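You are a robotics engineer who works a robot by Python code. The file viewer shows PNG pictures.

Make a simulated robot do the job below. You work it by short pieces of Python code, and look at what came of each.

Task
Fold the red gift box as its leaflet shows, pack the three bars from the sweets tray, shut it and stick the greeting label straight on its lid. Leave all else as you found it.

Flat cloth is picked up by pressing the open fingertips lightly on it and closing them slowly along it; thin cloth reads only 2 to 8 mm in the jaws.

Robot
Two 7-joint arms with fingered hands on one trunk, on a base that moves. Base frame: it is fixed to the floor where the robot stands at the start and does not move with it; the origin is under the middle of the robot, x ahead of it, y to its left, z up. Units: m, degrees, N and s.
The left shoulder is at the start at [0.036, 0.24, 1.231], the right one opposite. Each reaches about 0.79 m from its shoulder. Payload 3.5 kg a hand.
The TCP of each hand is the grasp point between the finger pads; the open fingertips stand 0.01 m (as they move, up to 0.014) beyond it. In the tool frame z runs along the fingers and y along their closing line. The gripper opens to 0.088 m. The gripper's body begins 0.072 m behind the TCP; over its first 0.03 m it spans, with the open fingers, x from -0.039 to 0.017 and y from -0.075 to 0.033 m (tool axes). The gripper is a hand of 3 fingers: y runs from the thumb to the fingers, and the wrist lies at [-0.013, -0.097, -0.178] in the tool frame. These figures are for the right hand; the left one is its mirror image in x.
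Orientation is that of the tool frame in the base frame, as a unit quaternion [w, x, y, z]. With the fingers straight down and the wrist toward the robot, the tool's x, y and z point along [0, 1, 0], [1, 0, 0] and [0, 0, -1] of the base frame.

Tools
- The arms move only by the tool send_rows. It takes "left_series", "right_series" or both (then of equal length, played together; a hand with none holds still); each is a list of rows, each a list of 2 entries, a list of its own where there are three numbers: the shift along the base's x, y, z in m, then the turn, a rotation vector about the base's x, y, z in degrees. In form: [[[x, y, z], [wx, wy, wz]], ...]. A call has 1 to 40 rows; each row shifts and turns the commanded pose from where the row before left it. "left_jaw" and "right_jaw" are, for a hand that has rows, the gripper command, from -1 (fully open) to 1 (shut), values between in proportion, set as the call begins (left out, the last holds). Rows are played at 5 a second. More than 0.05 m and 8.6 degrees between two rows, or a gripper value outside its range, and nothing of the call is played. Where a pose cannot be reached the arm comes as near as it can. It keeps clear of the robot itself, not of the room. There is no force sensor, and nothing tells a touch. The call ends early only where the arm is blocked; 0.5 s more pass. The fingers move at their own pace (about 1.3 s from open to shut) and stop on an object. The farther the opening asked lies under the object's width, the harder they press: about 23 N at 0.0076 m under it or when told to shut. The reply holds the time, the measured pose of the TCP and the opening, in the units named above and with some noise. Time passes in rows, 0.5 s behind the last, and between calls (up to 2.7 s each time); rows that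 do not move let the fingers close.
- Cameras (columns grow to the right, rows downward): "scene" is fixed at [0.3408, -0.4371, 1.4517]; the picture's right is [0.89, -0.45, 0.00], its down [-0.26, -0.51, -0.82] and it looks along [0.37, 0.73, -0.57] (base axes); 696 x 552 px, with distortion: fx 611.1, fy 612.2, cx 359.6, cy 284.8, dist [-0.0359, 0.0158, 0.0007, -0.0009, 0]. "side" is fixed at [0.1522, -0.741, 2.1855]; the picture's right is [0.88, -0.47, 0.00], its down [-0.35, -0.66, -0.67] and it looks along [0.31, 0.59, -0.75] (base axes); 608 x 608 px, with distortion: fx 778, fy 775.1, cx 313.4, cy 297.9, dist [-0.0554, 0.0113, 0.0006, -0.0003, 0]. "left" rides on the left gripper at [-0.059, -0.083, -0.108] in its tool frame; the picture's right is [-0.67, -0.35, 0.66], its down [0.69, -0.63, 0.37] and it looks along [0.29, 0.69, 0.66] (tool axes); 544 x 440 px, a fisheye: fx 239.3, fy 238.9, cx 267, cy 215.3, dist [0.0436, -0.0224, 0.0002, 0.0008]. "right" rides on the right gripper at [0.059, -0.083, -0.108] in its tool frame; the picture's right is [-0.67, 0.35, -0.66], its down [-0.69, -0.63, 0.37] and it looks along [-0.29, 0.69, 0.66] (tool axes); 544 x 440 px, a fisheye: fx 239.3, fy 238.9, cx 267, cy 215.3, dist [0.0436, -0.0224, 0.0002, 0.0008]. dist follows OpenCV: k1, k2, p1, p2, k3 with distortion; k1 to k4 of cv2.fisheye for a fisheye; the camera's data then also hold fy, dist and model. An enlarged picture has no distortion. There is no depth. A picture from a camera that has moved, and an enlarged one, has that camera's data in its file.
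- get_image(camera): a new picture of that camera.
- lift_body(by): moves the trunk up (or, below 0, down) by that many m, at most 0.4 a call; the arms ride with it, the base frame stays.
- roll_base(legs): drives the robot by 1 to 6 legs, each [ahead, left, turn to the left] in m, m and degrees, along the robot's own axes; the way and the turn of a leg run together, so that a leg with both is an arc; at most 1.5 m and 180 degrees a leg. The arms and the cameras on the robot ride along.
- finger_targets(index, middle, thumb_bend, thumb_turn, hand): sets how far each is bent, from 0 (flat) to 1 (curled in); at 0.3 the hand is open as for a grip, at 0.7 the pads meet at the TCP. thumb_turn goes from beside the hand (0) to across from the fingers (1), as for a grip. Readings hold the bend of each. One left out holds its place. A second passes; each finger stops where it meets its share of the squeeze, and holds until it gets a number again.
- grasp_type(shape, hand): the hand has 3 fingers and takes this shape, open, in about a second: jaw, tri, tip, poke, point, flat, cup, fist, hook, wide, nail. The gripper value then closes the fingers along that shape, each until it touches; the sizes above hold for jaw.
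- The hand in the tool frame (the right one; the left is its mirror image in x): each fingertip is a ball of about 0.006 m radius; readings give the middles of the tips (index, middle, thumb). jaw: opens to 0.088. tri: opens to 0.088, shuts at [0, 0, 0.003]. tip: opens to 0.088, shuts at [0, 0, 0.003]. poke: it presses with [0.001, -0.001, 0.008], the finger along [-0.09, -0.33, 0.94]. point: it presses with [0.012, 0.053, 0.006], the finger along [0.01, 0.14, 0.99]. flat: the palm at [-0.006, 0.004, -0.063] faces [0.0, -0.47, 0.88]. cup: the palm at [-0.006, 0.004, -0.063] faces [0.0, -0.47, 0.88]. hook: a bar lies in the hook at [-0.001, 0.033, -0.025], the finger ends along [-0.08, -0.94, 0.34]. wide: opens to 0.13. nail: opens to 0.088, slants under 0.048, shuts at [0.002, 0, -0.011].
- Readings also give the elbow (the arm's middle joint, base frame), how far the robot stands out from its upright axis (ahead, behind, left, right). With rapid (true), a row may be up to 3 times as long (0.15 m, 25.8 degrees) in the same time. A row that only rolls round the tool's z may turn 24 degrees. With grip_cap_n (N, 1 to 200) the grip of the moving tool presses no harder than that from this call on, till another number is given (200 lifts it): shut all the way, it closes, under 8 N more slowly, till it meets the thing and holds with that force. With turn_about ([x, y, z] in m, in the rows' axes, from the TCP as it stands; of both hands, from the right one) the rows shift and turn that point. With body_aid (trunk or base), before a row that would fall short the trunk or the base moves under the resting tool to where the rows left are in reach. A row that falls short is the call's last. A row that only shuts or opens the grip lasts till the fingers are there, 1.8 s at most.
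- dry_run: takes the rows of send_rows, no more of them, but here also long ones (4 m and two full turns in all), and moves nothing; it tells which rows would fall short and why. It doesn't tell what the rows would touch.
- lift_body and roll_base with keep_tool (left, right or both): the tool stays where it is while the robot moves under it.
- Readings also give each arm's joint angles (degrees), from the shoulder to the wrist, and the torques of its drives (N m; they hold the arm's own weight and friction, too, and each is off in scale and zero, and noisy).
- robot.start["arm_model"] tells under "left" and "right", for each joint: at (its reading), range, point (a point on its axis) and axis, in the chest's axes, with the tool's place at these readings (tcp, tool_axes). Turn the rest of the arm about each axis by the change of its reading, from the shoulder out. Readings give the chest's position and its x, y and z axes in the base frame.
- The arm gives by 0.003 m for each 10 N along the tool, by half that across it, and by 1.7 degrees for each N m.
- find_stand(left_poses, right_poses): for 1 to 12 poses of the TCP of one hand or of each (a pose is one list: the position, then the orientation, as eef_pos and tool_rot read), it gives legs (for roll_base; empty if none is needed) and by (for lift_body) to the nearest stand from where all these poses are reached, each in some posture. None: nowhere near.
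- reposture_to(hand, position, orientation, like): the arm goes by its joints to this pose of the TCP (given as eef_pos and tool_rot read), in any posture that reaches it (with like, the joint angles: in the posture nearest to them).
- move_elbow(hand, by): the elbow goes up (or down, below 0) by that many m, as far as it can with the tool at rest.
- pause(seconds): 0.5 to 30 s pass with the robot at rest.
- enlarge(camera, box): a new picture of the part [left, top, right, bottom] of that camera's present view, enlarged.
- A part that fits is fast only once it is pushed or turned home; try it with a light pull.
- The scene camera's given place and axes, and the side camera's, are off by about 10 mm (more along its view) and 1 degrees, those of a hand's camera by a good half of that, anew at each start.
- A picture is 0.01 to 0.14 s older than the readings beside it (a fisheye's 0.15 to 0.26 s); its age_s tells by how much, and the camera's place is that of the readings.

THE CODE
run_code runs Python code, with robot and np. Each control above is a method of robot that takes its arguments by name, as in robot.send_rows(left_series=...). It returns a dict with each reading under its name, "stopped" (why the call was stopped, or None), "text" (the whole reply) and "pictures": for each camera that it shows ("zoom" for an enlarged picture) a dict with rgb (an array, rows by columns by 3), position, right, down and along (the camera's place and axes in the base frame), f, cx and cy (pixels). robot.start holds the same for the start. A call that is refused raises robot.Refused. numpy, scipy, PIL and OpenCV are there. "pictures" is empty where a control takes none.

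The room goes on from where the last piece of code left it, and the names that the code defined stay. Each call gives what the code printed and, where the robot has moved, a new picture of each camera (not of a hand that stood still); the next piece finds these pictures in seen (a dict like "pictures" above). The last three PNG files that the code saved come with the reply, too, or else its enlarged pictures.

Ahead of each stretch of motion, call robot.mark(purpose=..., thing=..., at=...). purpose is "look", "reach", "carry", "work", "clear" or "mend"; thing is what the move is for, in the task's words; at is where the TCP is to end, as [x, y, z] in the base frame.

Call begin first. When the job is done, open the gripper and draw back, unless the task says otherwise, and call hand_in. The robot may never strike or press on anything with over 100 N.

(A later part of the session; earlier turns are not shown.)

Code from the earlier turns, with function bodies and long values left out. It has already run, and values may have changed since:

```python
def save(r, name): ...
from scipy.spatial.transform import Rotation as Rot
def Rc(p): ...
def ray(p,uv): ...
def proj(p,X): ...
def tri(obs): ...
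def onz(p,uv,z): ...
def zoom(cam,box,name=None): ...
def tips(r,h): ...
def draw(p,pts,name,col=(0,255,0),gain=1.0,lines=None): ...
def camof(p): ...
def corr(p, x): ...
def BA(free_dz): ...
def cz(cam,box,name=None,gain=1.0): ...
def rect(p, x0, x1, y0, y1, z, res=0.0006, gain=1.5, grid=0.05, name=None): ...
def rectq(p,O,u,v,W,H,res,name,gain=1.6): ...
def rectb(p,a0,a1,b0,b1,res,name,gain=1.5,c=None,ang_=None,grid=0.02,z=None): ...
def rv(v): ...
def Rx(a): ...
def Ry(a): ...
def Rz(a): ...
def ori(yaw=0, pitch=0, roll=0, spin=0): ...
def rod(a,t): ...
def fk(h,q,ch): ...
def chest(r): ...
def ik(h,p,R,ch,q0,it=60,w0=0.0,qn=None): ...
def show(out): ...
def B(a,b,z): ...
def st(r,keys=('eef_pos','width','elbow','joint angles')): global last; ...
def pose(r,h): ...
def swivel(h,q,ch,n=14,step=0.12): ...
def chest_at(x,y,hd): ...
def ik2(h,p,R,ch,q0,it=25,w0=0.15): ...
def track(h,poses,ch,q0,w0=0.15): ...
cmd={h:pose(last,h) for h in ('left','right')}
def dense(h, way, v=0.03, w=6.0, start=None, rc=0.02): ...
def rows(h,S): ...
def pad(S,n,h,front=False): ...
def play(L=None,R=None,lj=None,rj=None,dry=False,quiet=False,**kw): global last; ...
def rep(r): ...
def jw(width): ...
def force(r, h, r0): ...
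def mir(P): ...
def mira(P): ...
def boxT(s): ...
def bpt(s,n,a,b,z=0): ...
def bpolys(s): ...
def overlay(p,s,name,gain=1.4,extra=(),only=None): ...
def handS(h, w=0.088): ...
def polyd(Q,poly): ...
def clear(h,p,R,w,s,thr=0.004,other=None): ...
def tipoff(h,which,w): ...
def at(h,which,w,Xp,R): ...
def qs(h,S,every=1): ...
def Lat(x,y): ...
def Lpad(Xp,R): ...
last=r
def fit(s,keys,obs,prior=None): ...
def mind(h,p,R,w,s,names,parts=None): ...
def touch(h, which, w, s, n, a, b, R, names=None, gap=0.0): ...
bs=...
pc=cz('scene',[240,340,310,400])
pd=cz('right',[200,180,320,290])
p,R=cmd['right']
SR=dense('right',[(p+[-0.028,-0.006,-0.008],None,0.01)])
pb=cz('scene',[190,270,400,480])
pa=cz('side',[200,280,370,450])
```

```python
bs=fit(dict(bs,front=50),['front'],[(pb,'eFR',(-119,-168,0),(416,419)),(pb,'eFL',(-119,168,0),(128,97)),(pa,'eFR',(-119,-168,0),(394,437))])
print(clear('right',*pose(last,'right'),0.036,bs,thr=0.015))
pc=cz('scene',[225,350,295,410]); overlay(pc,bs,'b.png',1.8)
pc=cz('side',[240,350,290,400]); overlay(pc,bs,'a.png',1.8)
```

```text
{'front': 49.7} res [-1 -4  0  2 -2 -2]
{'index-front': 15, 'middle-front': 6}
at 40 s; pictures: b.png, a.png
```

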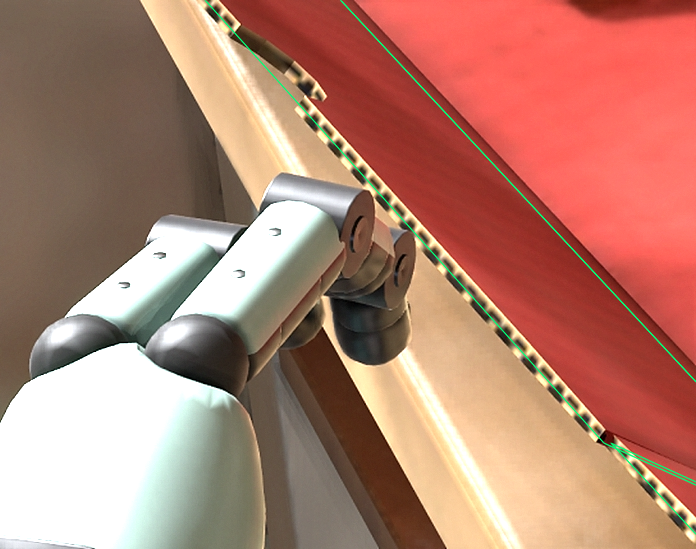

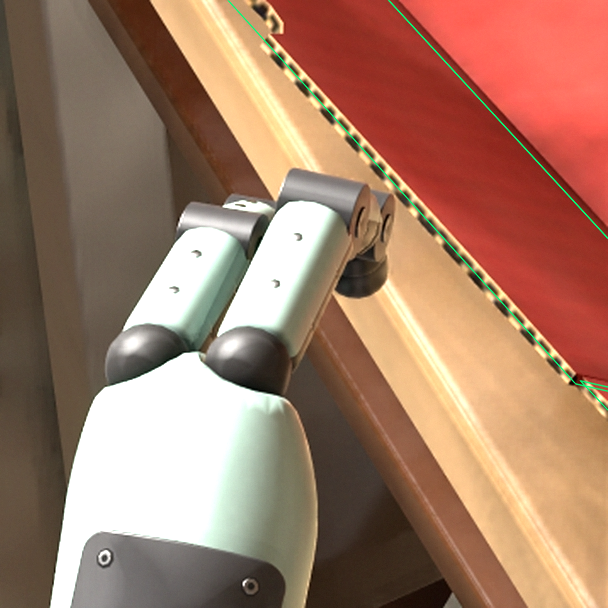

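```python
_hS=handS
def handS(h,w=0.088):
    if w<=0.0885: return _hS(h,w)
    Cc,rr,nn=_hS(h,0.088); Cc=Cc.copy(); k=(w-0.088)/0.04
    for n,piv,a in (('index',(0.026,-0.067),21),('middle',(0.030,-0.070),24),('thumb',(-0.026,-0.075),-20)):
        m=nn==n; t=np.radians(a*k); d=Cc[m,1:]-piv
        Cc[m,1]=piv[0]+d[:,0]*np.cos(t)+d[:,1]*np.sin(t); Cc[m,2]=piv[1]-d[:,0]*np.sin(t)+d[:,1]*np.cos(t)
    return Cc,rr,nn
print(handS('left',0.128)[0][[14,29,44]],last['left_fingertips'])
pl_,Rl_=cmd['left']; 
tL=bpt(bs,'floor',76,52,0); pL1=np.array([tL[0],tL[1],pl_[2]-0.0015]); RL1=Rz(6)*Rl_; RL2=Rz(-5)*Rl_
way=[]
for th,RF in [(50,ori(48,55)),(65,ori(48,54)),(80,ori(48,52)),(95,ori(48,48)),(110,ori(48,44)),(125,ori(48,40)),(138,ori(48,36)),(148,ori(48,34))]:
    s=dict(bs,front=th,x=bs['x']+0.006*(th-50)/100); p,R=touch('right','middle',0.0,s,'front',-69-55,-58,RF,['front','eFR']); way.append((p,R,0.014))
    print(th,np.round(p,3),clear('right',p,R,0.0,s,thr=0.008,other=(pL1,RL2,0.128)),clear('left',pL1+[0,0,0.005],RL2,0.128,s,thr=0.0))
print(cmd['right'][0])
```

```text
[[-0.0048  0.0737 -0.0103]
 [ 0.009   0.0781 -0.0115]
 [ 0.     -0.0754 -0.01  ]] [[-0.0038, 0.0719, -0.0123], [0.0098, 0.0857, -0.0133], [-0.0011, -0.0711, -0.0153]]
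50 [0.508 0.193 0.828] {'middle-front': 0} {'thumb-floor': -5, 'index-lid': -4, 'middle-lid': -3, 'index-table': -2, 'middle-table': 0, 'thumb-table': -2}
65 [0.523 0.196 0.842] {'middle-front': 0} {'thumb-floor': -5, 'index-lid': -4, 'middle-lid': -3, 'index-table': -2, 'middle-table': 0, 'thumb-table': -2}
80 [0.54  0.198 0.851] {'middle-front': 0} {'thumb-floor': -5, 'index-back': 0, 'index-lid': -4, 'middle-lid': -3, 'index-table': -2, 'middle-table': 0, 'thumb-table': -2}
95 [0.558 0.201 0.855] {'middle-front': 0} {'thumb-floor': -5, 'index-back': -1, 'index-lid': -4, 'middle-lid': -3, 'index-table': -2, 'middle-table': 0, 'thumb-table': -2}
110 [0.574 0.203 0.854] {'middle-front': 0, 'HANDS middle-cam': 46} {'thumb-floor': -5, 'index-back': -1, 'index-lid': -4, 'middle-lid': -3, 'index-table': -2, 'middle-table': 0, 'thumb-table': -2}
125 [0.588 0.206 0.85 ] {'index-front': 7, 'middle-front': 0, 'thumb-front': 6, 'HANDS middle-cam': 39} {'thumb-floor': -5, 'index-back': -2, 'index-lid': -4, 'middle-lid': -3, 'index-table': -2, 'middle-table': 0, 'thumb-table': -2}
138 [0.599 0.207 0.843] {'index-front': 6, 'middle-front': 0, 'thumb-front': 4, 'HANDS index-cam': 36} {'thumb-floor': -5, 'index-back': -2, 'index-lid': -4, 'middle-lid': -3, 'index-table': -2, 'middle-table': 0, 'thumb-table': -2}
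148 [0.606 0.208 0.836] {'index-front': 5, 'middle-front': 0, 'thumb-front': 1, 'HANDS index-cam': 36} {'thumb-floor': -5, 'index-back': -3, 'index-lid': -4, 'middle-lid': -3, 'index-table': -2, 'middle-table': 0, 'thumb-table': -2}
[0.4952 0.1831 0.8293]
at 40 s; pictures: none, as the robot has not moved
```

```python
SL=dense('left',[(pl_+[0.003,0,0.009],Rl_,0.008),(pL1+[-0.003,0,0.011],RL1,0.016),(pL1,RL1,0.005)])
SRa=dense('right',[way[0]]); n0=len(SL)
SRb=dense('right',way[1:],start=way[0][:2])
SR=pad(SRa,n0,'right',front=True)+SRb
SL=SL+dense('left',[(pL1,RL2)],w=11/len(SRb)+1e-3,start=(pL1,RL1))
print(len(SL),len(SR))
d=robot.dry_run(left_series=rows('left',pad(SL,len(SR),'left')),right_series=rows('right',pad(SR,len(SL),'right'))); print(d['text'])
if 'every row' in d['text']:
    robot.mark(purpose='work',thing='front wall of the red gift box',at=list(SR[-1][0]))
    r=play(L=SL,R=SR,rj=1); print(tips(r,'left'),tips(r,'right'),r['right_fingertips'],r['right_joint torques'])
    pb=cz('scene',[200,260,460,480]); overlay(pb,dict(bs,front=145),'b.png',1.2)
    pa=cz('side',[200,260,400,460]); overlay(pa,dict(bs,front=145),'a.png',1.2)
```

```text
15 15
every row is in reach
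left fingertips at the last pose, as now bent (base frame): [[0.764, 0.323, 0.803], [0.779, 0.336, 0.803], [0.622, 0.335, 0.803]]
right fingertips at the last pose, as now bent (base frame): [[0.617, 0.228, 0.847], [0.628, 0.219, 0.847], [0.593, 0.194, 0.821]]
left p [0.6927 0.3326 0.7948] err mm [-1.3 -0.4  5.2] deg [-0.2 -0.1  0.6] w 0.1284 elb [0.3131, 0.3947, 0.9878] q [ 49  29 -32  65  52 -64  31]
right p [0.602  0.2092 0.842 ] err mm [-4.1  0.8  5.6] deg [-0.  -0.   0.1] w 0.0 elb [0.4146, -0.2074, 0.94] q [ 43  17 -57  89  -1 -43  67]
[[0.7642 0.3248 0.8073]
 [0.7796 0.3373 0.8084]
 [0.6218 0.3334 0.8089]] [[0.5987 0.2122 0.8391]
 [0.6086 0.2015 0.8408]
 [0.6044 0.209  0.8427]] [[0.0044, -0.0016, 0.0024], [-0.0101, -0.0018, 0.0003], [-0.0019, 0.0016, 0.0002]] [8.58, 3.61, 3.91, -1.19, -0.09, -1.09, -0.29]
at 44 s; pictures: scene, right, left, side, b.png, a.png
```

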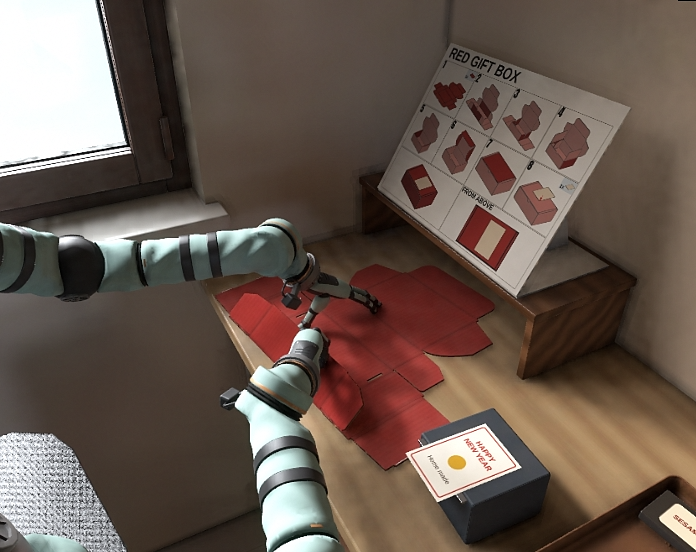

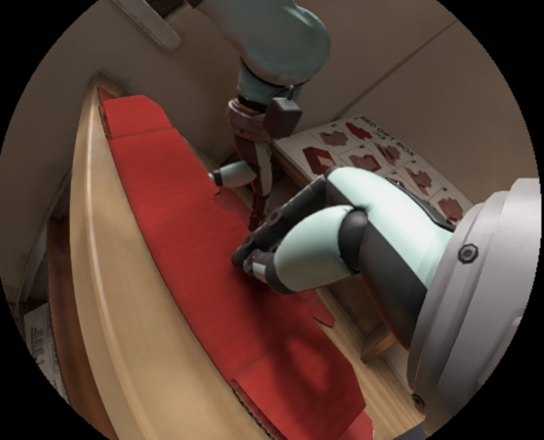

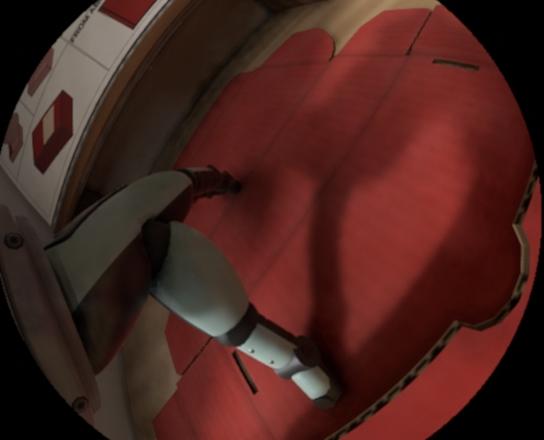

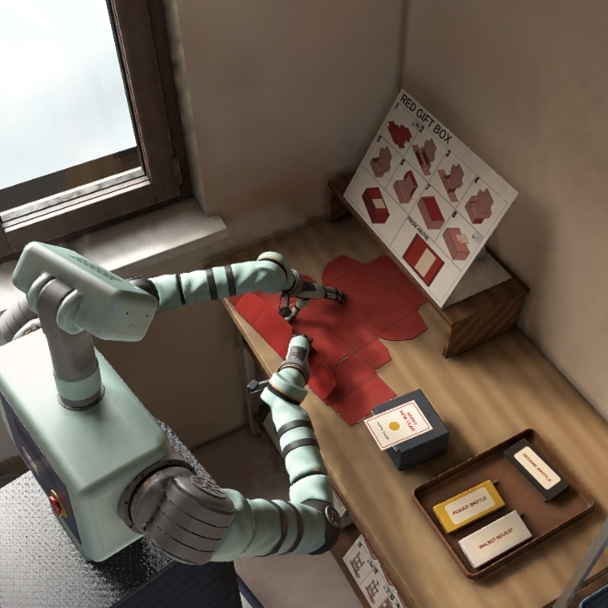

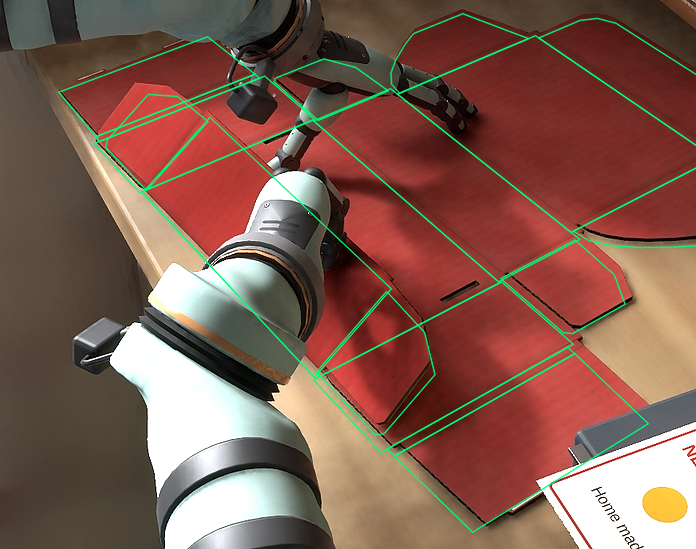

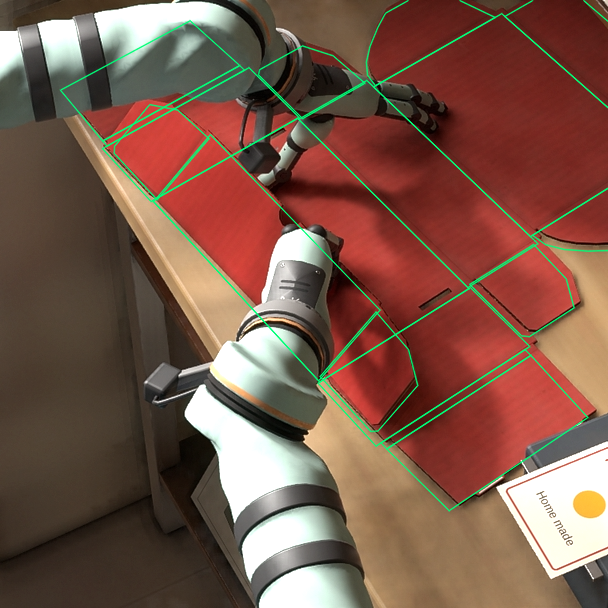

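```python
bs=fit(dict(bs,front=135),['x','y','yaw','front'],[(pb,'floor',(36.5,-100.5,1.4),(459,291)),(pb,'eBR',(119,-168,1.4),(632,296)),(pb,'dL',(244,156,1.4),(464,10)),(pb,'eFR',(-119,-168,-1.3),(430,363)),(pb,'eFL',(-119,168,-1.3),(135,83)),(pb,'eFL',(-132,144,-1.3),(165,86)),(pa,'eFR',(-119,-168,-1.3),(410,378)),(pa,'iR',(-63,-247.5,1.4),(458,501)),(pa,'iR',(63,-247.5,1.4),(595,409))])
overlay(pb,bs,'b.png',1.2)
print(clear('left',*pose(last,'left'),0.128,bs,thr=0.01))
pd=cz('left',[280,300,460,440]); overlay(pd,bs,'a.png',1.5,only=['front'])
```

```text
{'x': 0.633, 'y': 0.2705, 'yaw': 10.2, 'front': 128.6} res [ 0  0 -1  0  0 -1 -1 -1  2  1 -2 -2  3  0  0  2  0  0]
{'thumb-floor': -5, 'index-back': -3, 'middle-back': 5, 'index-lid': -4, 'middle-lid': -2, 'index-table': -1, 'middle-table': 0, 'thumb-table': -2}
at 44 s; pictures: b.png, a.png
```

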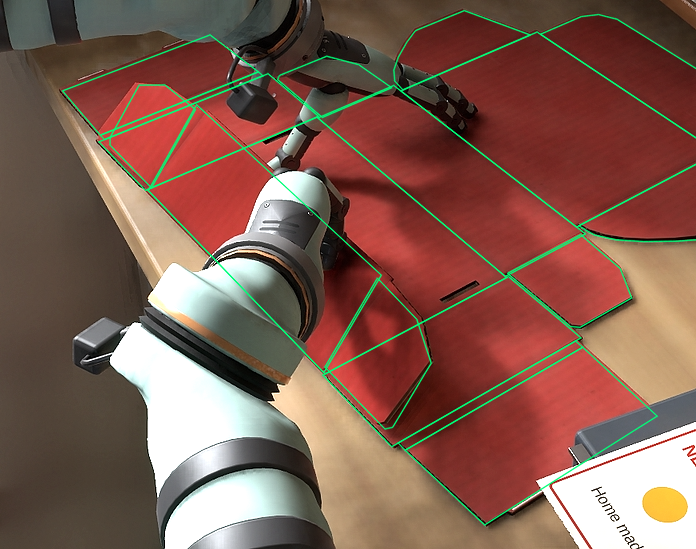

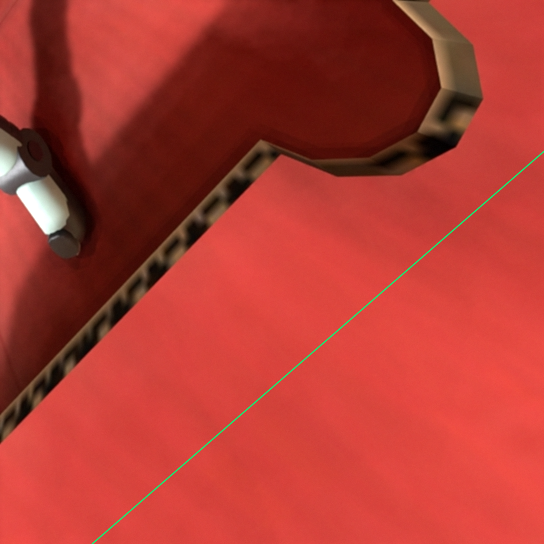

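```python
bs=fit(dict(bs,front=138),['front','eFR','eFL'],[(pd,'front',(-137,10.5,0),(270,147)),(pb,'front',(-137,105.7,0),(208,112)),(pb,'eFR',(-119,-168,-1.3),(430,363)),(pb,'eFL',(-119,168,-1.3),(135,83)),(pb,'eFL',(-132,144,-1.3),(165,86)),(pa,'eFR',(-119,-168,-1.3),(410,378))])
p,R=cmd['right']
SR=dense('right',[([0.588,0.204,0.853],None,0.008),([0.56,0.198,0.857],ori(48,40),0.012),([0.525,0.19,0.852],ori(48,42),0.012)])
robot.mark(purpose='clear',thing='front wall of the red gift box',at=list(SR[-1][0]))
r=play(R=SR)
pb=cz('scene',[200,260,460,480]); overlay(pb,dict(bs,front=85,eFR=0,eFL=0),'b.png',1.2)
pa=cz('side',[200,260,400,460]); overlay(pa,dict(bs,front=85,eFR=0,eFL=0),'a.png',1.2)
```

```text
{'front': 139.0, 'eFR': -7.8, 'eFL': -12.4} res [ 1 -1  1 -2  0 -3  0 -1  3 -1  4 -2]
left p [0.694  0.3315 0.7942] err mm [ 0.  -1.5  4.6] deg [-0.2  0.1  0.6] w 0.1284 elb [0.3124, 0.3937, 0.9868] q [ 48  29 -32  66  52 -64  31]
right p [0.5257 0.191  0.8531] err mm [0.7 1.  1.1] deg [ 0.1 -0.  -0.2] w 0.0 elb [0.344, -0.2395, 0.8991] q [ 28  17 -57 105 -20 -45  70]
at 46 s; pictures: scene, right, side, b.png, a.png
```

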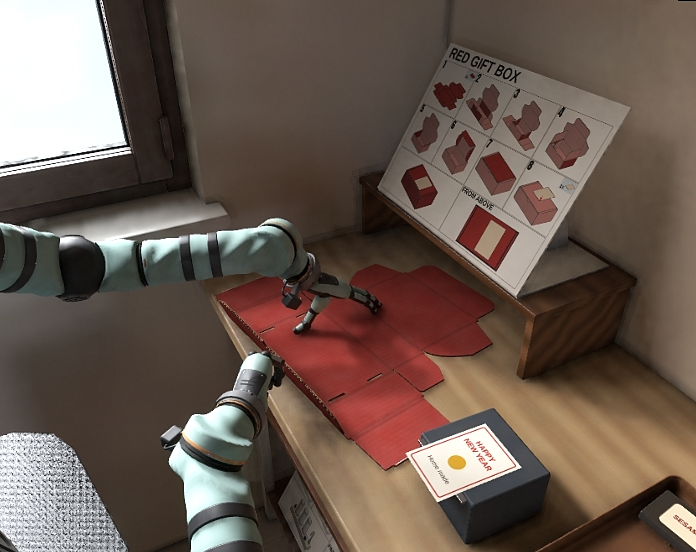

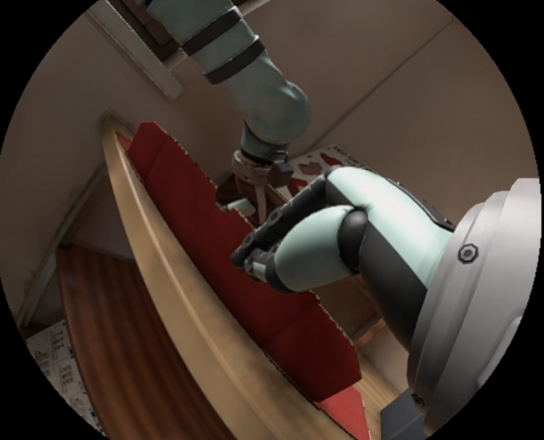

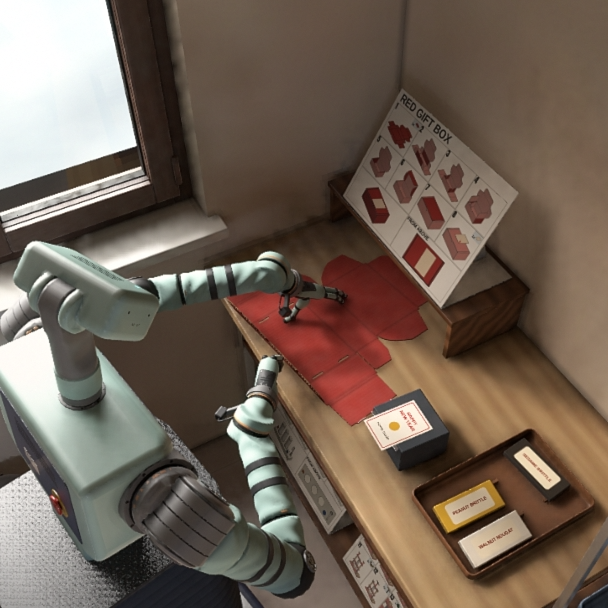

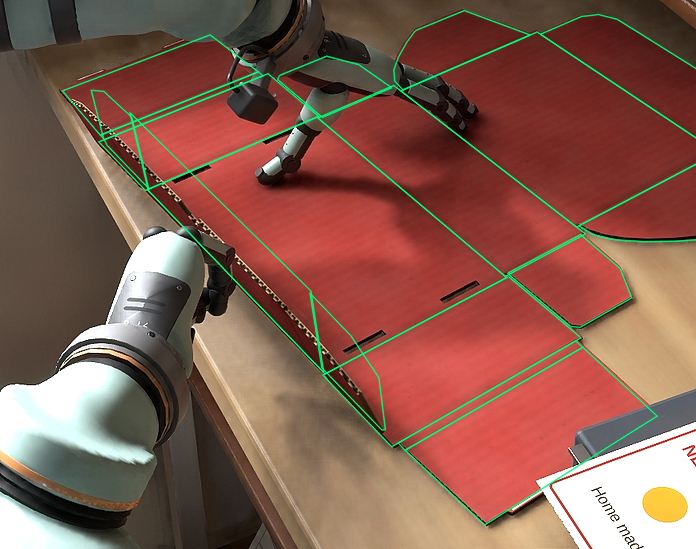

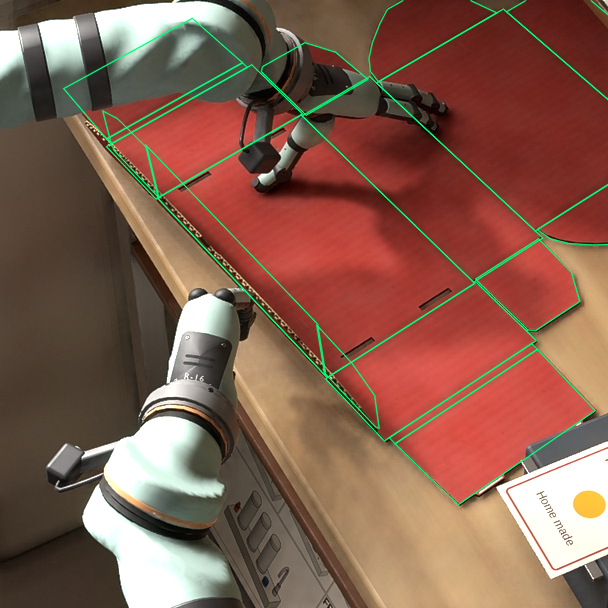

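```python
pc=cz('scene',[205,280,365,440],'b.png',1.5)
pd=cz('right',[110,100,390,410],'a.png',2.0)
bs=fit(dict(bs,front=68,eFR=0,eFL=0),['front'],[(pb,'eFL',(-119,168,0),(68,101)),(pb,'front',(-137,-105.7,0),(289,320)),(pb,'front',(-137,10.5,0),(181,204))])
print(clear('right',*pose(last,'right'),0.0,bs,thr=0.015))
overlay(pc,bs,'b.png',1.5,only=['front','eFR','eFL']);overlay(pd,bs,'a.png',2,only=['front','eFR','eFL'])
```

```text
{'front': 68.7} res [  5   0  -7 -10  -3  -1]
{'middle-front': 5}
at 46 s; pictures: b.png, a.png
```

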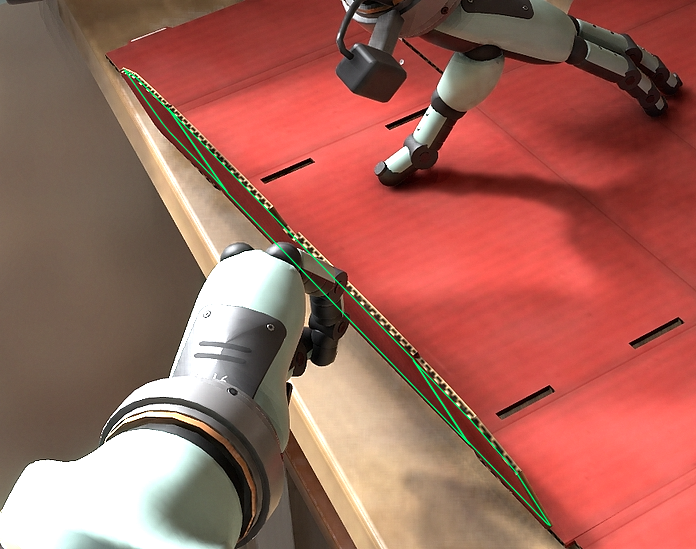

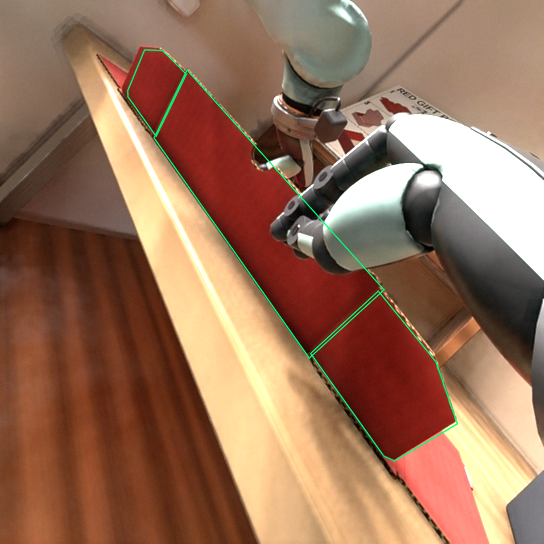

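```python
SR=dense('right',[([0.495,0.15,0.86],ori(48,40),0.015),([0.49,0.09,0.885],ori(45,35),0.02)])
robot.mark(purpose='clear',thing='front wall of the red gift box',at=list(SR[-1][0]))
r=play(R=SR)
pb=cz('scene',[190,270,400,480]); overlay(pb,bs,'b.png',1.2,only=['front','eFR','eFL','floor'])
pa=cz('right',[60,20,400,360]); overlay(pa,bs,'a.png',1.5,only=['front','eFR','eFL','floor'])
```

```text
left p [0.6939 0.3314 0.7942] err mm [-0.1 -1.6  4.6] deg [-0.2  0.1  0.6] w 0.1284 elb [0.3142, 0.3942, 0.9902] q [ 48  29 -32  66  52 -65  31]
right p [0.4898 0.0895 0.885 ] err mm [-0.2 -0.5  0. ] deg [0.2 0.2 0.1] w 0.0 elb [0.3259, -0.3224, 0.9056] q [ 21  31 -54 130  -1 -62  65]
at 48 s; pictures: scene, right, side, b.png, a.png
```

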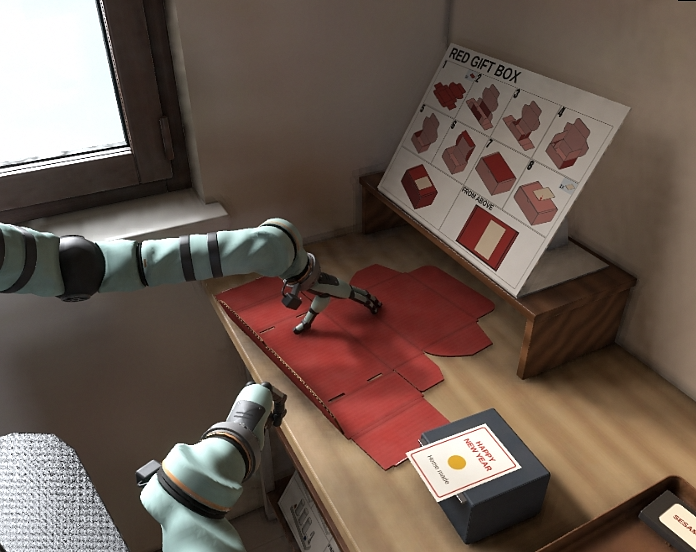

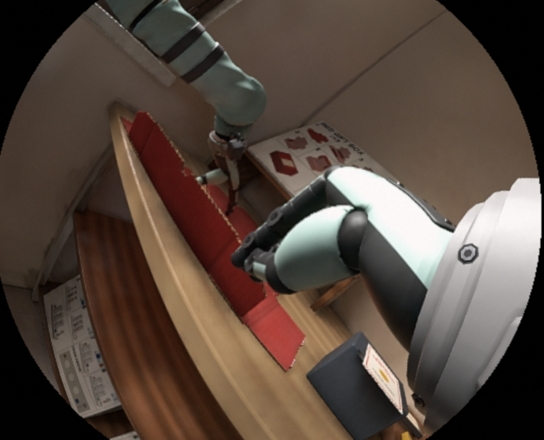

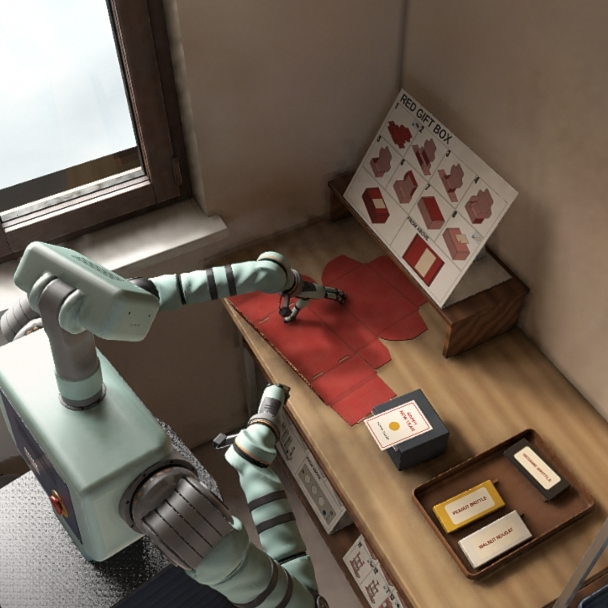

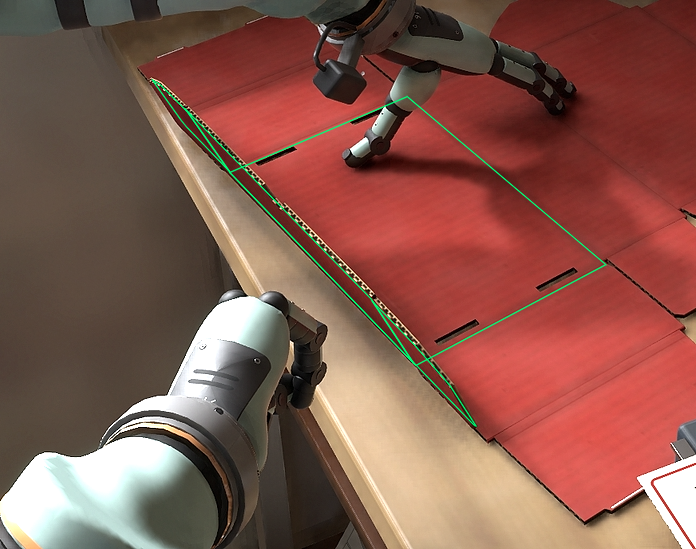

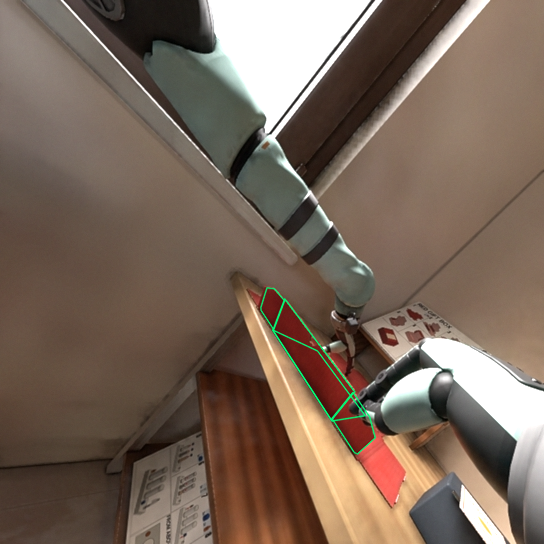

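```python
bs['front']=70
def jww(width): return float(np.clip(1-2*width/0.13,-1,1))
RP=ori(bs['yaw'],20)
pG=bpt(bs,'front',-69-47,38,0); up=-RP.apply([0,0,1])
pl_,Rl_=cmd['left']
SL=dense('left',[(pl_+[-0.004,0,0.035],Rl_,0.015),(pl_+[-0.05,-0.012,0.095],ori(3,5),0.025),(pG+up*0.052,RP,0.025),(pG,RP,0.012)])
for i,(p,R) in enumerate(SL):
    c=clear('left',p,R,0.128 if i<2 else 0.04,bs,thr=0.008,other=(*cmd['right'],0))
    if c: print(i,c)
qs('left',SL,4)
robot.mark(purpose='reach',thing='front wall of the red gift box',at=list(pG))
r=play(L=SL,lj=jww(0.036)); print(r['left_shape'],r['left_fingertips'])
pb=cz('left',[180,170,400,370]); overlay(pb,bs,'b.png',1.5,only=['front'])
```

```text
0 {'thumb-floor': 5, 'index-back': 5, 'index-lid': 5, 'middle-lid': 7, 'index-table': 8, 'thumb-table': 7}
3 [0.666 0.327 0.855] [ 46  36 -32  84  55 -75  46] err 0.000 0 elb [0.29 0.43 1.  ] wr [0.56 0.34 1.03]
7 [0.586 0.306 0.89 ] [ 33  44 -31 115  43 -85  71] err 0.000 0 elb [0.22 0.46 0.98] wr [0.45 0.3  1.04]
11 [0.531 0.291 0.879] [ 20  42 -31 127  25 -85  77] err 0.000 0 elb [0.16 0.45 0.94] wr [0.38 0.28 1.01]
14 [0.543 0.293 0.846] [ 18  39 -33 121  19 -77  75] err 0.000 0 elb [0.16 0.44 0.93] wr [0.39 0.28 0.98]
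left p [0.5409 0.2903 0.8461] err mm [-1.6 -2.5 -0.1] deg [-0.2  0.2 -0.1] w 0.0366 elb [0.1505, 0.431, 0.9286] q [ 17  37 -31 122  19 -78  72]
right p [0.4897 0.092  0.8847] err mm [-0.3  2.  -0.3] deg [0.2 0.2 0.1] w 0.0 elb [0.3259, -0.3224, 0.9056] q [ 21  31 -54 130  -1 -62  65]
wide [[-0.0052, 0.0225, 0.0037], [0.0088, 0.0232, 0.0033], [-0.0003, -0.0256, 0.0025]]
at 51 s; pictures: scene, left, side, b.png
```

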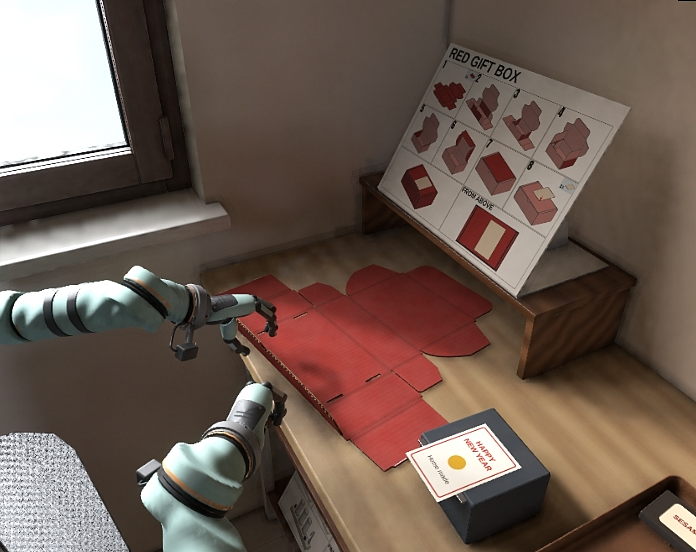

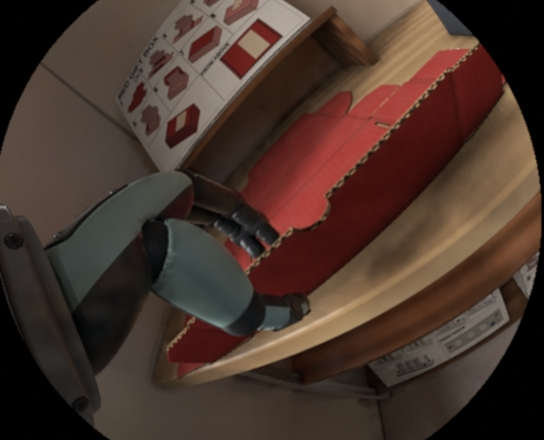

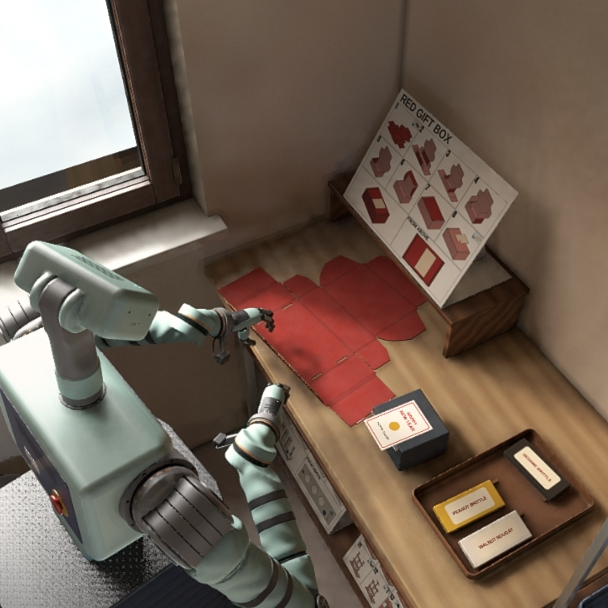

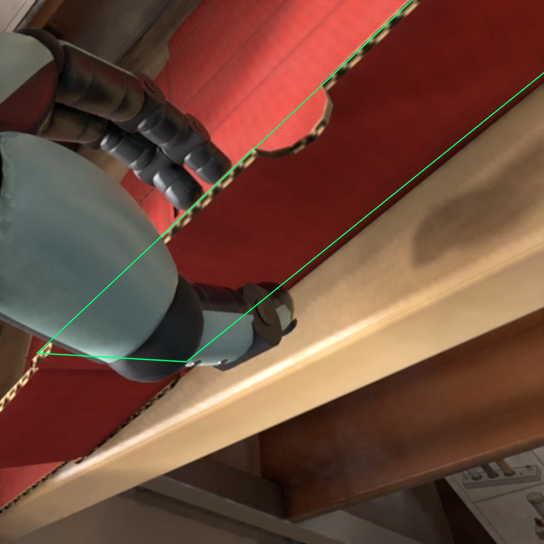

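```python
pb=cz('scene',[200,250,510,480],'b.png',1.2); overlay(pb,bs,'b.png',1.2)
for sp in (-30,-50,-70):
    RS=ori(15,0,65,sp); tp=np.array([0.665,0.05,0.86])
    S=dense('right',[([0.54,0.02,0.95],ori(25,15,30,-10)),at('right','fingers',0.088,tp,RS),at('right','fingers',0.088,[0.67,0.15,0.83],RS)],v=0.03,w=7)
    print(sp); qs('right',S,5)
```

```text
-30
4 [0.527 0.038 0.933] [ 21  30 -33 136  36 -86  84] err 0.000 0 elb [ 0.34 -0.32  0.91] wr [ 0.42 -0.09  1.05]
9 [0.58  0.033 0.919] [ 28  38 -29 121  57 -76 103] err 0.000 0 elb [ 0.38 -0.34  0.95] wr [ 0.51 -0.11  1.04]
14 [0.624 0.091 0.873] [ 37  34 -38  98  65 -55 106] err 0.000 0 elb [ 0.41 -0.31  0.96] wr [ 0.57 -0.07  0.98]
16 [0.627 0.147 0.856] [ 42  25 -42  89  59 -52 107] err 0.000 0 elb [ 0.42 -0.26  0.95] wr [ 0.58 -0.02  0.96]
-50
4 [0.527 0.038 0.934] [ 21  30 -33 136  36 -86  85] err 0.000 0 elb [ 0.34 -0.32  0.91] wr [ 0.42 -0.09  1.05]
9 [0.574 0.033 0.93 ] [ 32  37 -29 124  60 -89 113] err 0.000 0 elb [ 0.39 -0.33  0.95] wr [ 0.5  -0.09  1.07]
14 [0.626 0.054 0.9  ] [ 41  40 -36 102  78 -74 127] err 0.000 0 elb [ 0.43 -0.33  0.99] wr [ 0.59 -0.09  1.04]
18 [0.637 0.156 0.867] [ 51  26 -45  84  71 -66 129] err 0.000 0 elb [ 0.46 -0.24  0.99] wr [0.6  0.01 1.  ]
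-70
4 [0.526 0.039 0.932] [ 21  30 -33 136  35 -86  84] err 0.000 0 elb [ 0.34 -0.32  0.91] wr [ 0.42 -0.09  1.05]
9 [0.569 0.032 0.938] [ 34  36 -30 126  61 -97 118] err 0.000 0 elb [ 0.4  -0.33  0.95] wr [ 0.49 -0.09  1.08]
14 [0.614 0.05  0.918] [ 47  41 -38 106  81 -89 138] err 0.000 0 elb [ 0.45 -0.32  1.01] wr [ 0.58 -0.07  1.08]
19 [0.648 0.107 0.891] [ 58  34 -48  84  93 -78 144] err 0.000 0 elb [ 0.48 -0.27  1.03] wr [ 0.64 -0.02  1.04]
21 [0.651 0.163 0.875] [ 62  25 -51  73  89 -75 143] err 0.000 0 elb [ 0.48 -0.21  1.03] wr [0.64 0.03 1.03]
at 51 s; pictures: b.png
```

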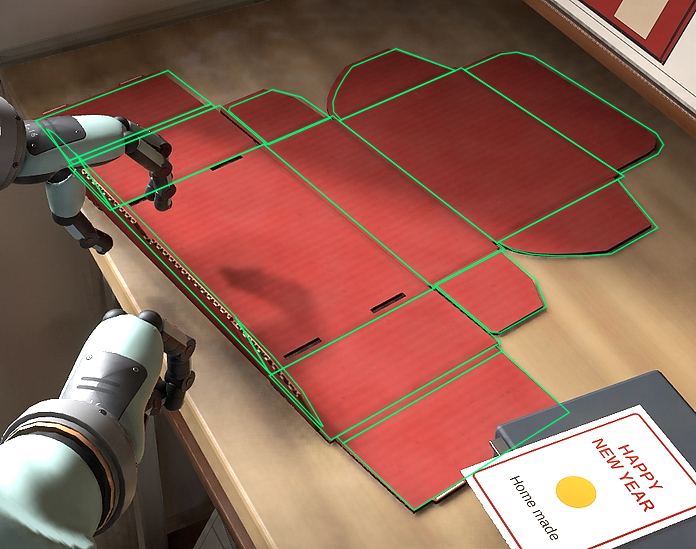

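```python
bs=fit(bs,['x','y','yaw'],[(pb,'floor',(-36.5,-100.5,1.4),(302,347)),(pb,'floor',(36.5,-100.5,1.4),(388,302)),(pb,'floor',(36.5,100.5,1.4),(227,163)),(pb,'dR',(244,-156,1.4),(652,227)),(pb,'iR',(-63,-247.5,1.4),(413,511))])
RS=ori(15,0,65,-55)
pl_,Rl_=cmd['left']
def moved(s0,s1,p,R):
    T0=boxT(s0)['floor']; T1=boxT(s1)['floor']; D=T1[0]@T0[0].T
    return (D@(p-T0[1])+T1[1],Rot.from_matrix(D)*R)
b1=dict(bs,x=0.585,y=0.264,yaw=3.5); b2=dict(bs,x=0.55,y=0.245,yaw=0)
SL=[cmd['left']]*5+dense('left',[moved(bs,b1,pl_,Rl_),moved(bs,b2,pl_,Rl_)],v=0.009,w=1.5)
SR=dense('right',[([0.51,0.05,0.93],ori(35,25,12,-5)),([0.56,0.02,0.95],ori(22,10,40,-25)),at('right','fingers',0.088,[0.655,0.035,0.89],RS)],v=0.02,w=6)
for i,(p,R) in enumerate(SR):
    c=clear('right',p,R,0.088 if i>3 else 0.03,bs if i<6 else b2,thr=0.012,other=(*SL[min(i,len(SL)-1)],0))
    if c: print(i,c)
d=robot.dry_run(left_series=rows('left',pad(SL,len(SR),'left')),right_series=rows('right',pad(SR,len(SL),'right'))); print(d['text'])
if 'every row' in d['text']:
    robot.mark(purpose='carry',thing='red gift box blank',at=list(SL[-1][0]))
    r=play(L=SL,R=SR,lj=1,rj=-1); print(r['left_fingertips'])
    pb=cz('side',[170,260,420,480]); overlay(pb,b2,'b.png',1.2)
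```

```text
{'x': 0.6286, 'y': 0.2695, 'yaw': 10.8} res [ 0  1  0  0  1  0  0 -1  0  0]
every row is in reach
left fingertips at the last pose, as now bent (base frame): [[0.491, 0.278, 0.852], [0.492, 0.292, 0.852], [0.446, 0.283, 0.835]]
right fingertips at the last pose, as now bent (base frame): [[0.628, 0.048, 0.931], [0.617, 0.04, 0.924], [0.625, 0.043, 0.927]]
left p [0.4697 0.2837 0.8478] err mm [-0.1 -0.4  1.6] deg [ 0.1 -0.4  0.1] w 0.0 elb [0.0853, 0.4668, 0.9573] q [  6  49 -31 134  18 -67  68]
right p [0.6265 0.0449 0.9287] err mm [ 1.6  2.3 -0.9] deg [0.2 0.3 0.2] w 0.0868 elb [0.3851, -0.2271, 0.9194] q [  34   13   -5  103   82 -117  133]
[[-0.0041, 0.0054, 0.0027], [0.0116, 0.0029, 0.0029], [-0.0008, -0.0046, 0.0025]]
at 55 s; pictures: scene, right, left, side, b.png
```

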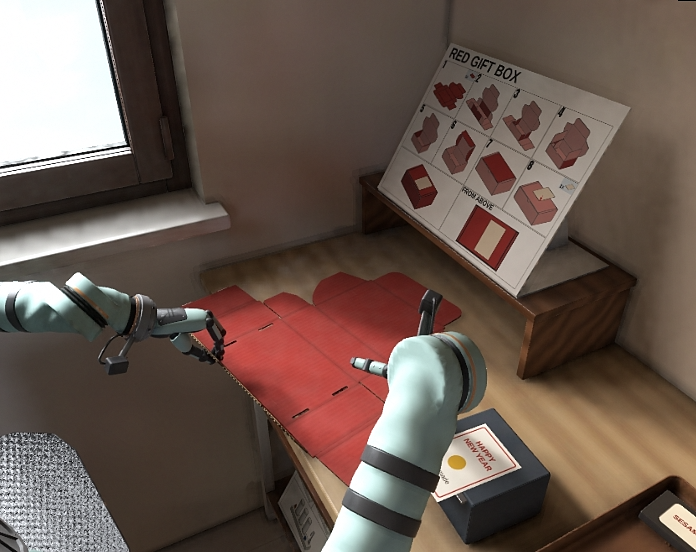

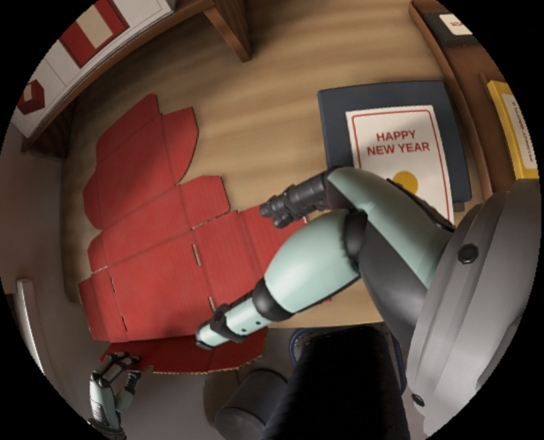

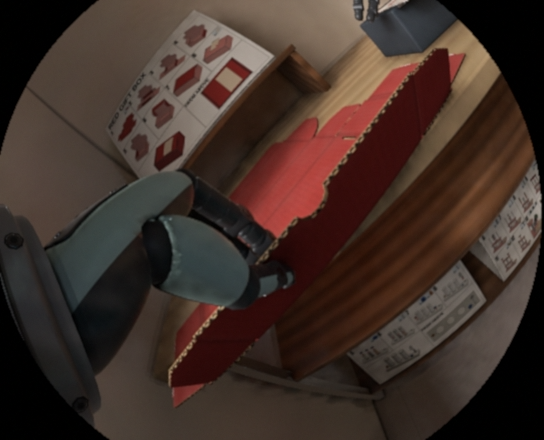

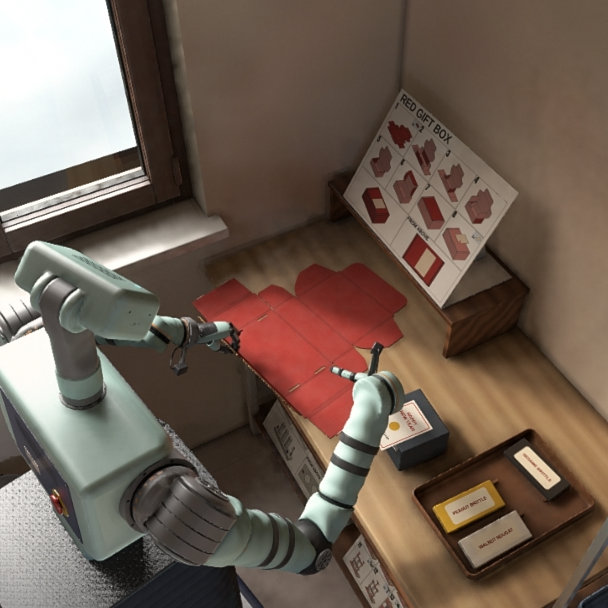

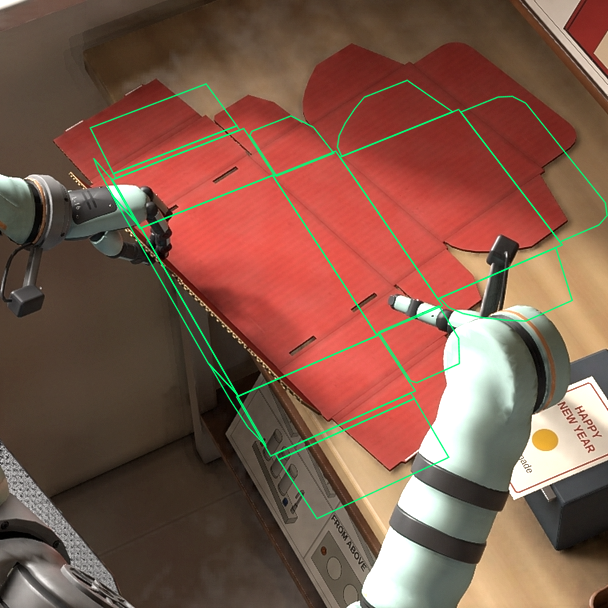

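```python
pc=cz('scene',[170,255,480,490],'a.png',1.2)
pd=cz('right',[60,80,330,400],'c.png',1.5)
bs=fit(dict(b2,yaw=12,y=0.27),['x','y','yaw'],[(pb,'floor',(-36.5,-100.5,1.4),(302,346)),(pb,'floor',(36.5,-100.5,1.4),(364,302)),(pb,'floor',(36.5,100.5,1.4),(225,174)),(pb,'dR',(244,-156,1.4),(567,221)),(pb,'iR',(-63,-247.5,1.4),(390,470)),(pb,'iL',(63,247.5,1.4),(157,79)),(pb,'iL',(-63,247.5,1.4),(53,141)),(pb,'dL',(244,156,1.4),(351,44))])
overlay(pb,bs,'b.png',1.2);overlay(pc,bs,'a.png',1.2);overlay(pd,bs,'c.png',1.2)
```

```text
{'x': 0.5665, 'y': 0.2646, 'yaw': 13.3} res [ 0  0 -1  0  1  2  1 -1 -1  0 -1  0  1  0  0 -1]
at 55 s; pictures: b.png, a.png, c.png
```

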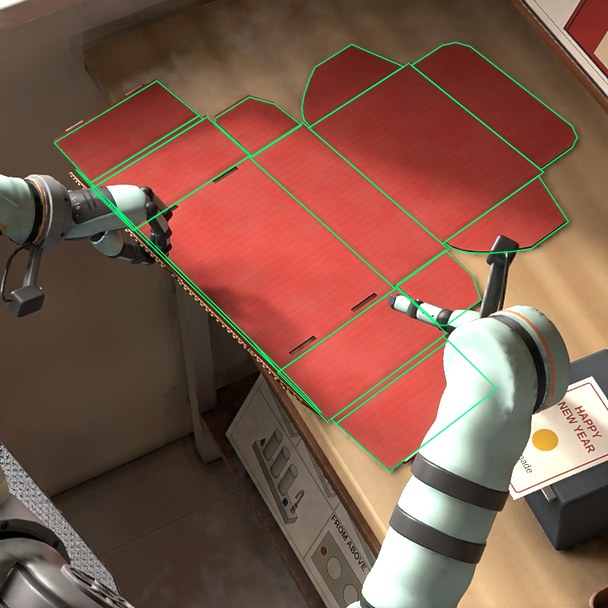

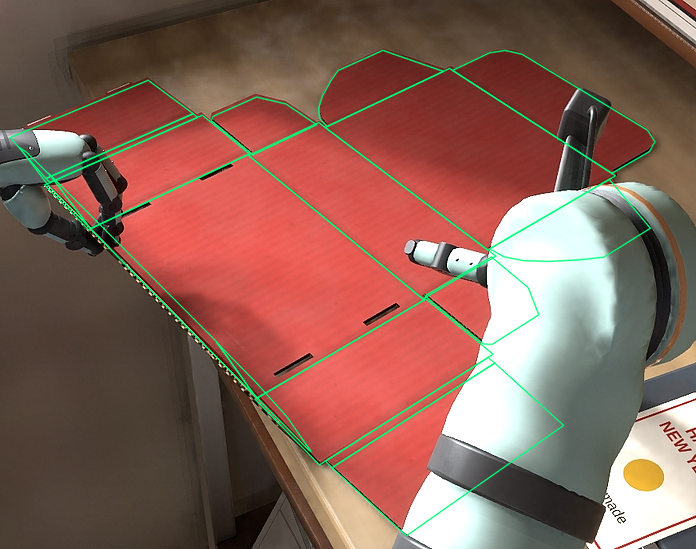

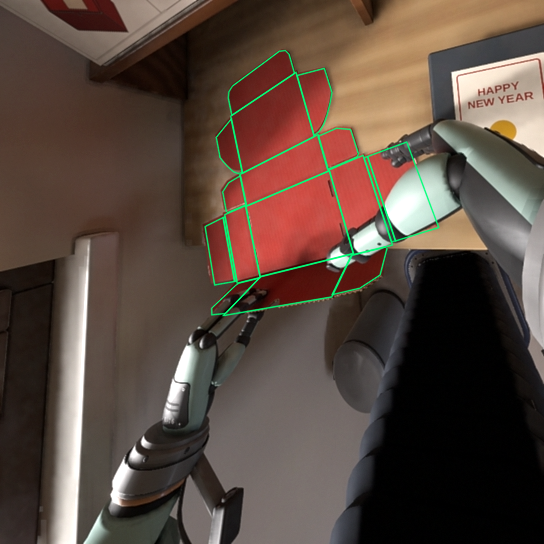

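```python
bs['front']=70
wH=0.068
RH=ori(bs['yaw'],0,0); pH=bpt(bs,'floor',-17,40,0); pH[2]=0.8128
pl_,Rl_=cmd['left']; up=-Rl_.apply([0,0,1])
SL=[cmd['left']]+dense('left',[(pl_+up*0.02+[0.002,0,0],Rl_,0.008),(pl_+up*0.055+[0.01,0,0.0],ori(5,15),0.02),(pH+[-0.012,0,0.083],ori(12,3),0.02),(pH+[0.003,0,0.06],RH,0.02),(pH+[0,0,0.008],RH,0.015),(pH+[0,0,-0.0025],RH,0.004)])
for i,(p,R) in enumerate(SL):
    c=clear('left',p,R,min(wH,0.015*(i+1)),bs,thr=0.005,other=(*cmd['right'],0.088))
    if c: print(i,c)
robot.mark(purpose='reach',thing='floor of the red gift box',at=list(pH))
r=play(L=SL,lj=jww(wH)); print(r['left_fingertips'],tips(r,'left'))
pb=cz('side',[170,260,420,480]); overlay(pb,bs,'b.png',1.2)
```

```text
0 {'index-front': 1, 'middle-front': 4}
15 {'index-floor': 2, 'middle-floor': 2, 'thumb-floor': 2, 'index-table': 4, 'middle-table': 4}
16 {'index-floor': -2, 'middle-floor': -2, 'thumb-floor': -2, 'index-table': 1, 'middle-table': 1}
left p [0.5402 0.2974 0.8119] err mm [-0.5 -2.2  1.6] deg [ 0.2 -0.3  0.1] w 0.07 elb [0.1942, 0.4333, 0.9438] q [ 26  37 -31 112  44 -95  76]
right p [0.6248 0.0434 0.929 ] err mm [-0.1  0.8 -0.6] deg [0.2 0.2 0.1] w 0.0868 elb [0.3844, -0.2253, 0.9202] q [  34   13   -5  104   82 -117  133]
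[[-0.0055, 0.04, 0.0043], [0.0097, 0.0399, 0.0032], [-0.0003, -0.0416, 0.0023]] [[0.5804 0.3013 0.8078]
 [0.5768 0.3161 0.809 ]
 [0.4998 0.2875 0.8094]]
at 61 s; pictures: scene, left, side, b.png
```

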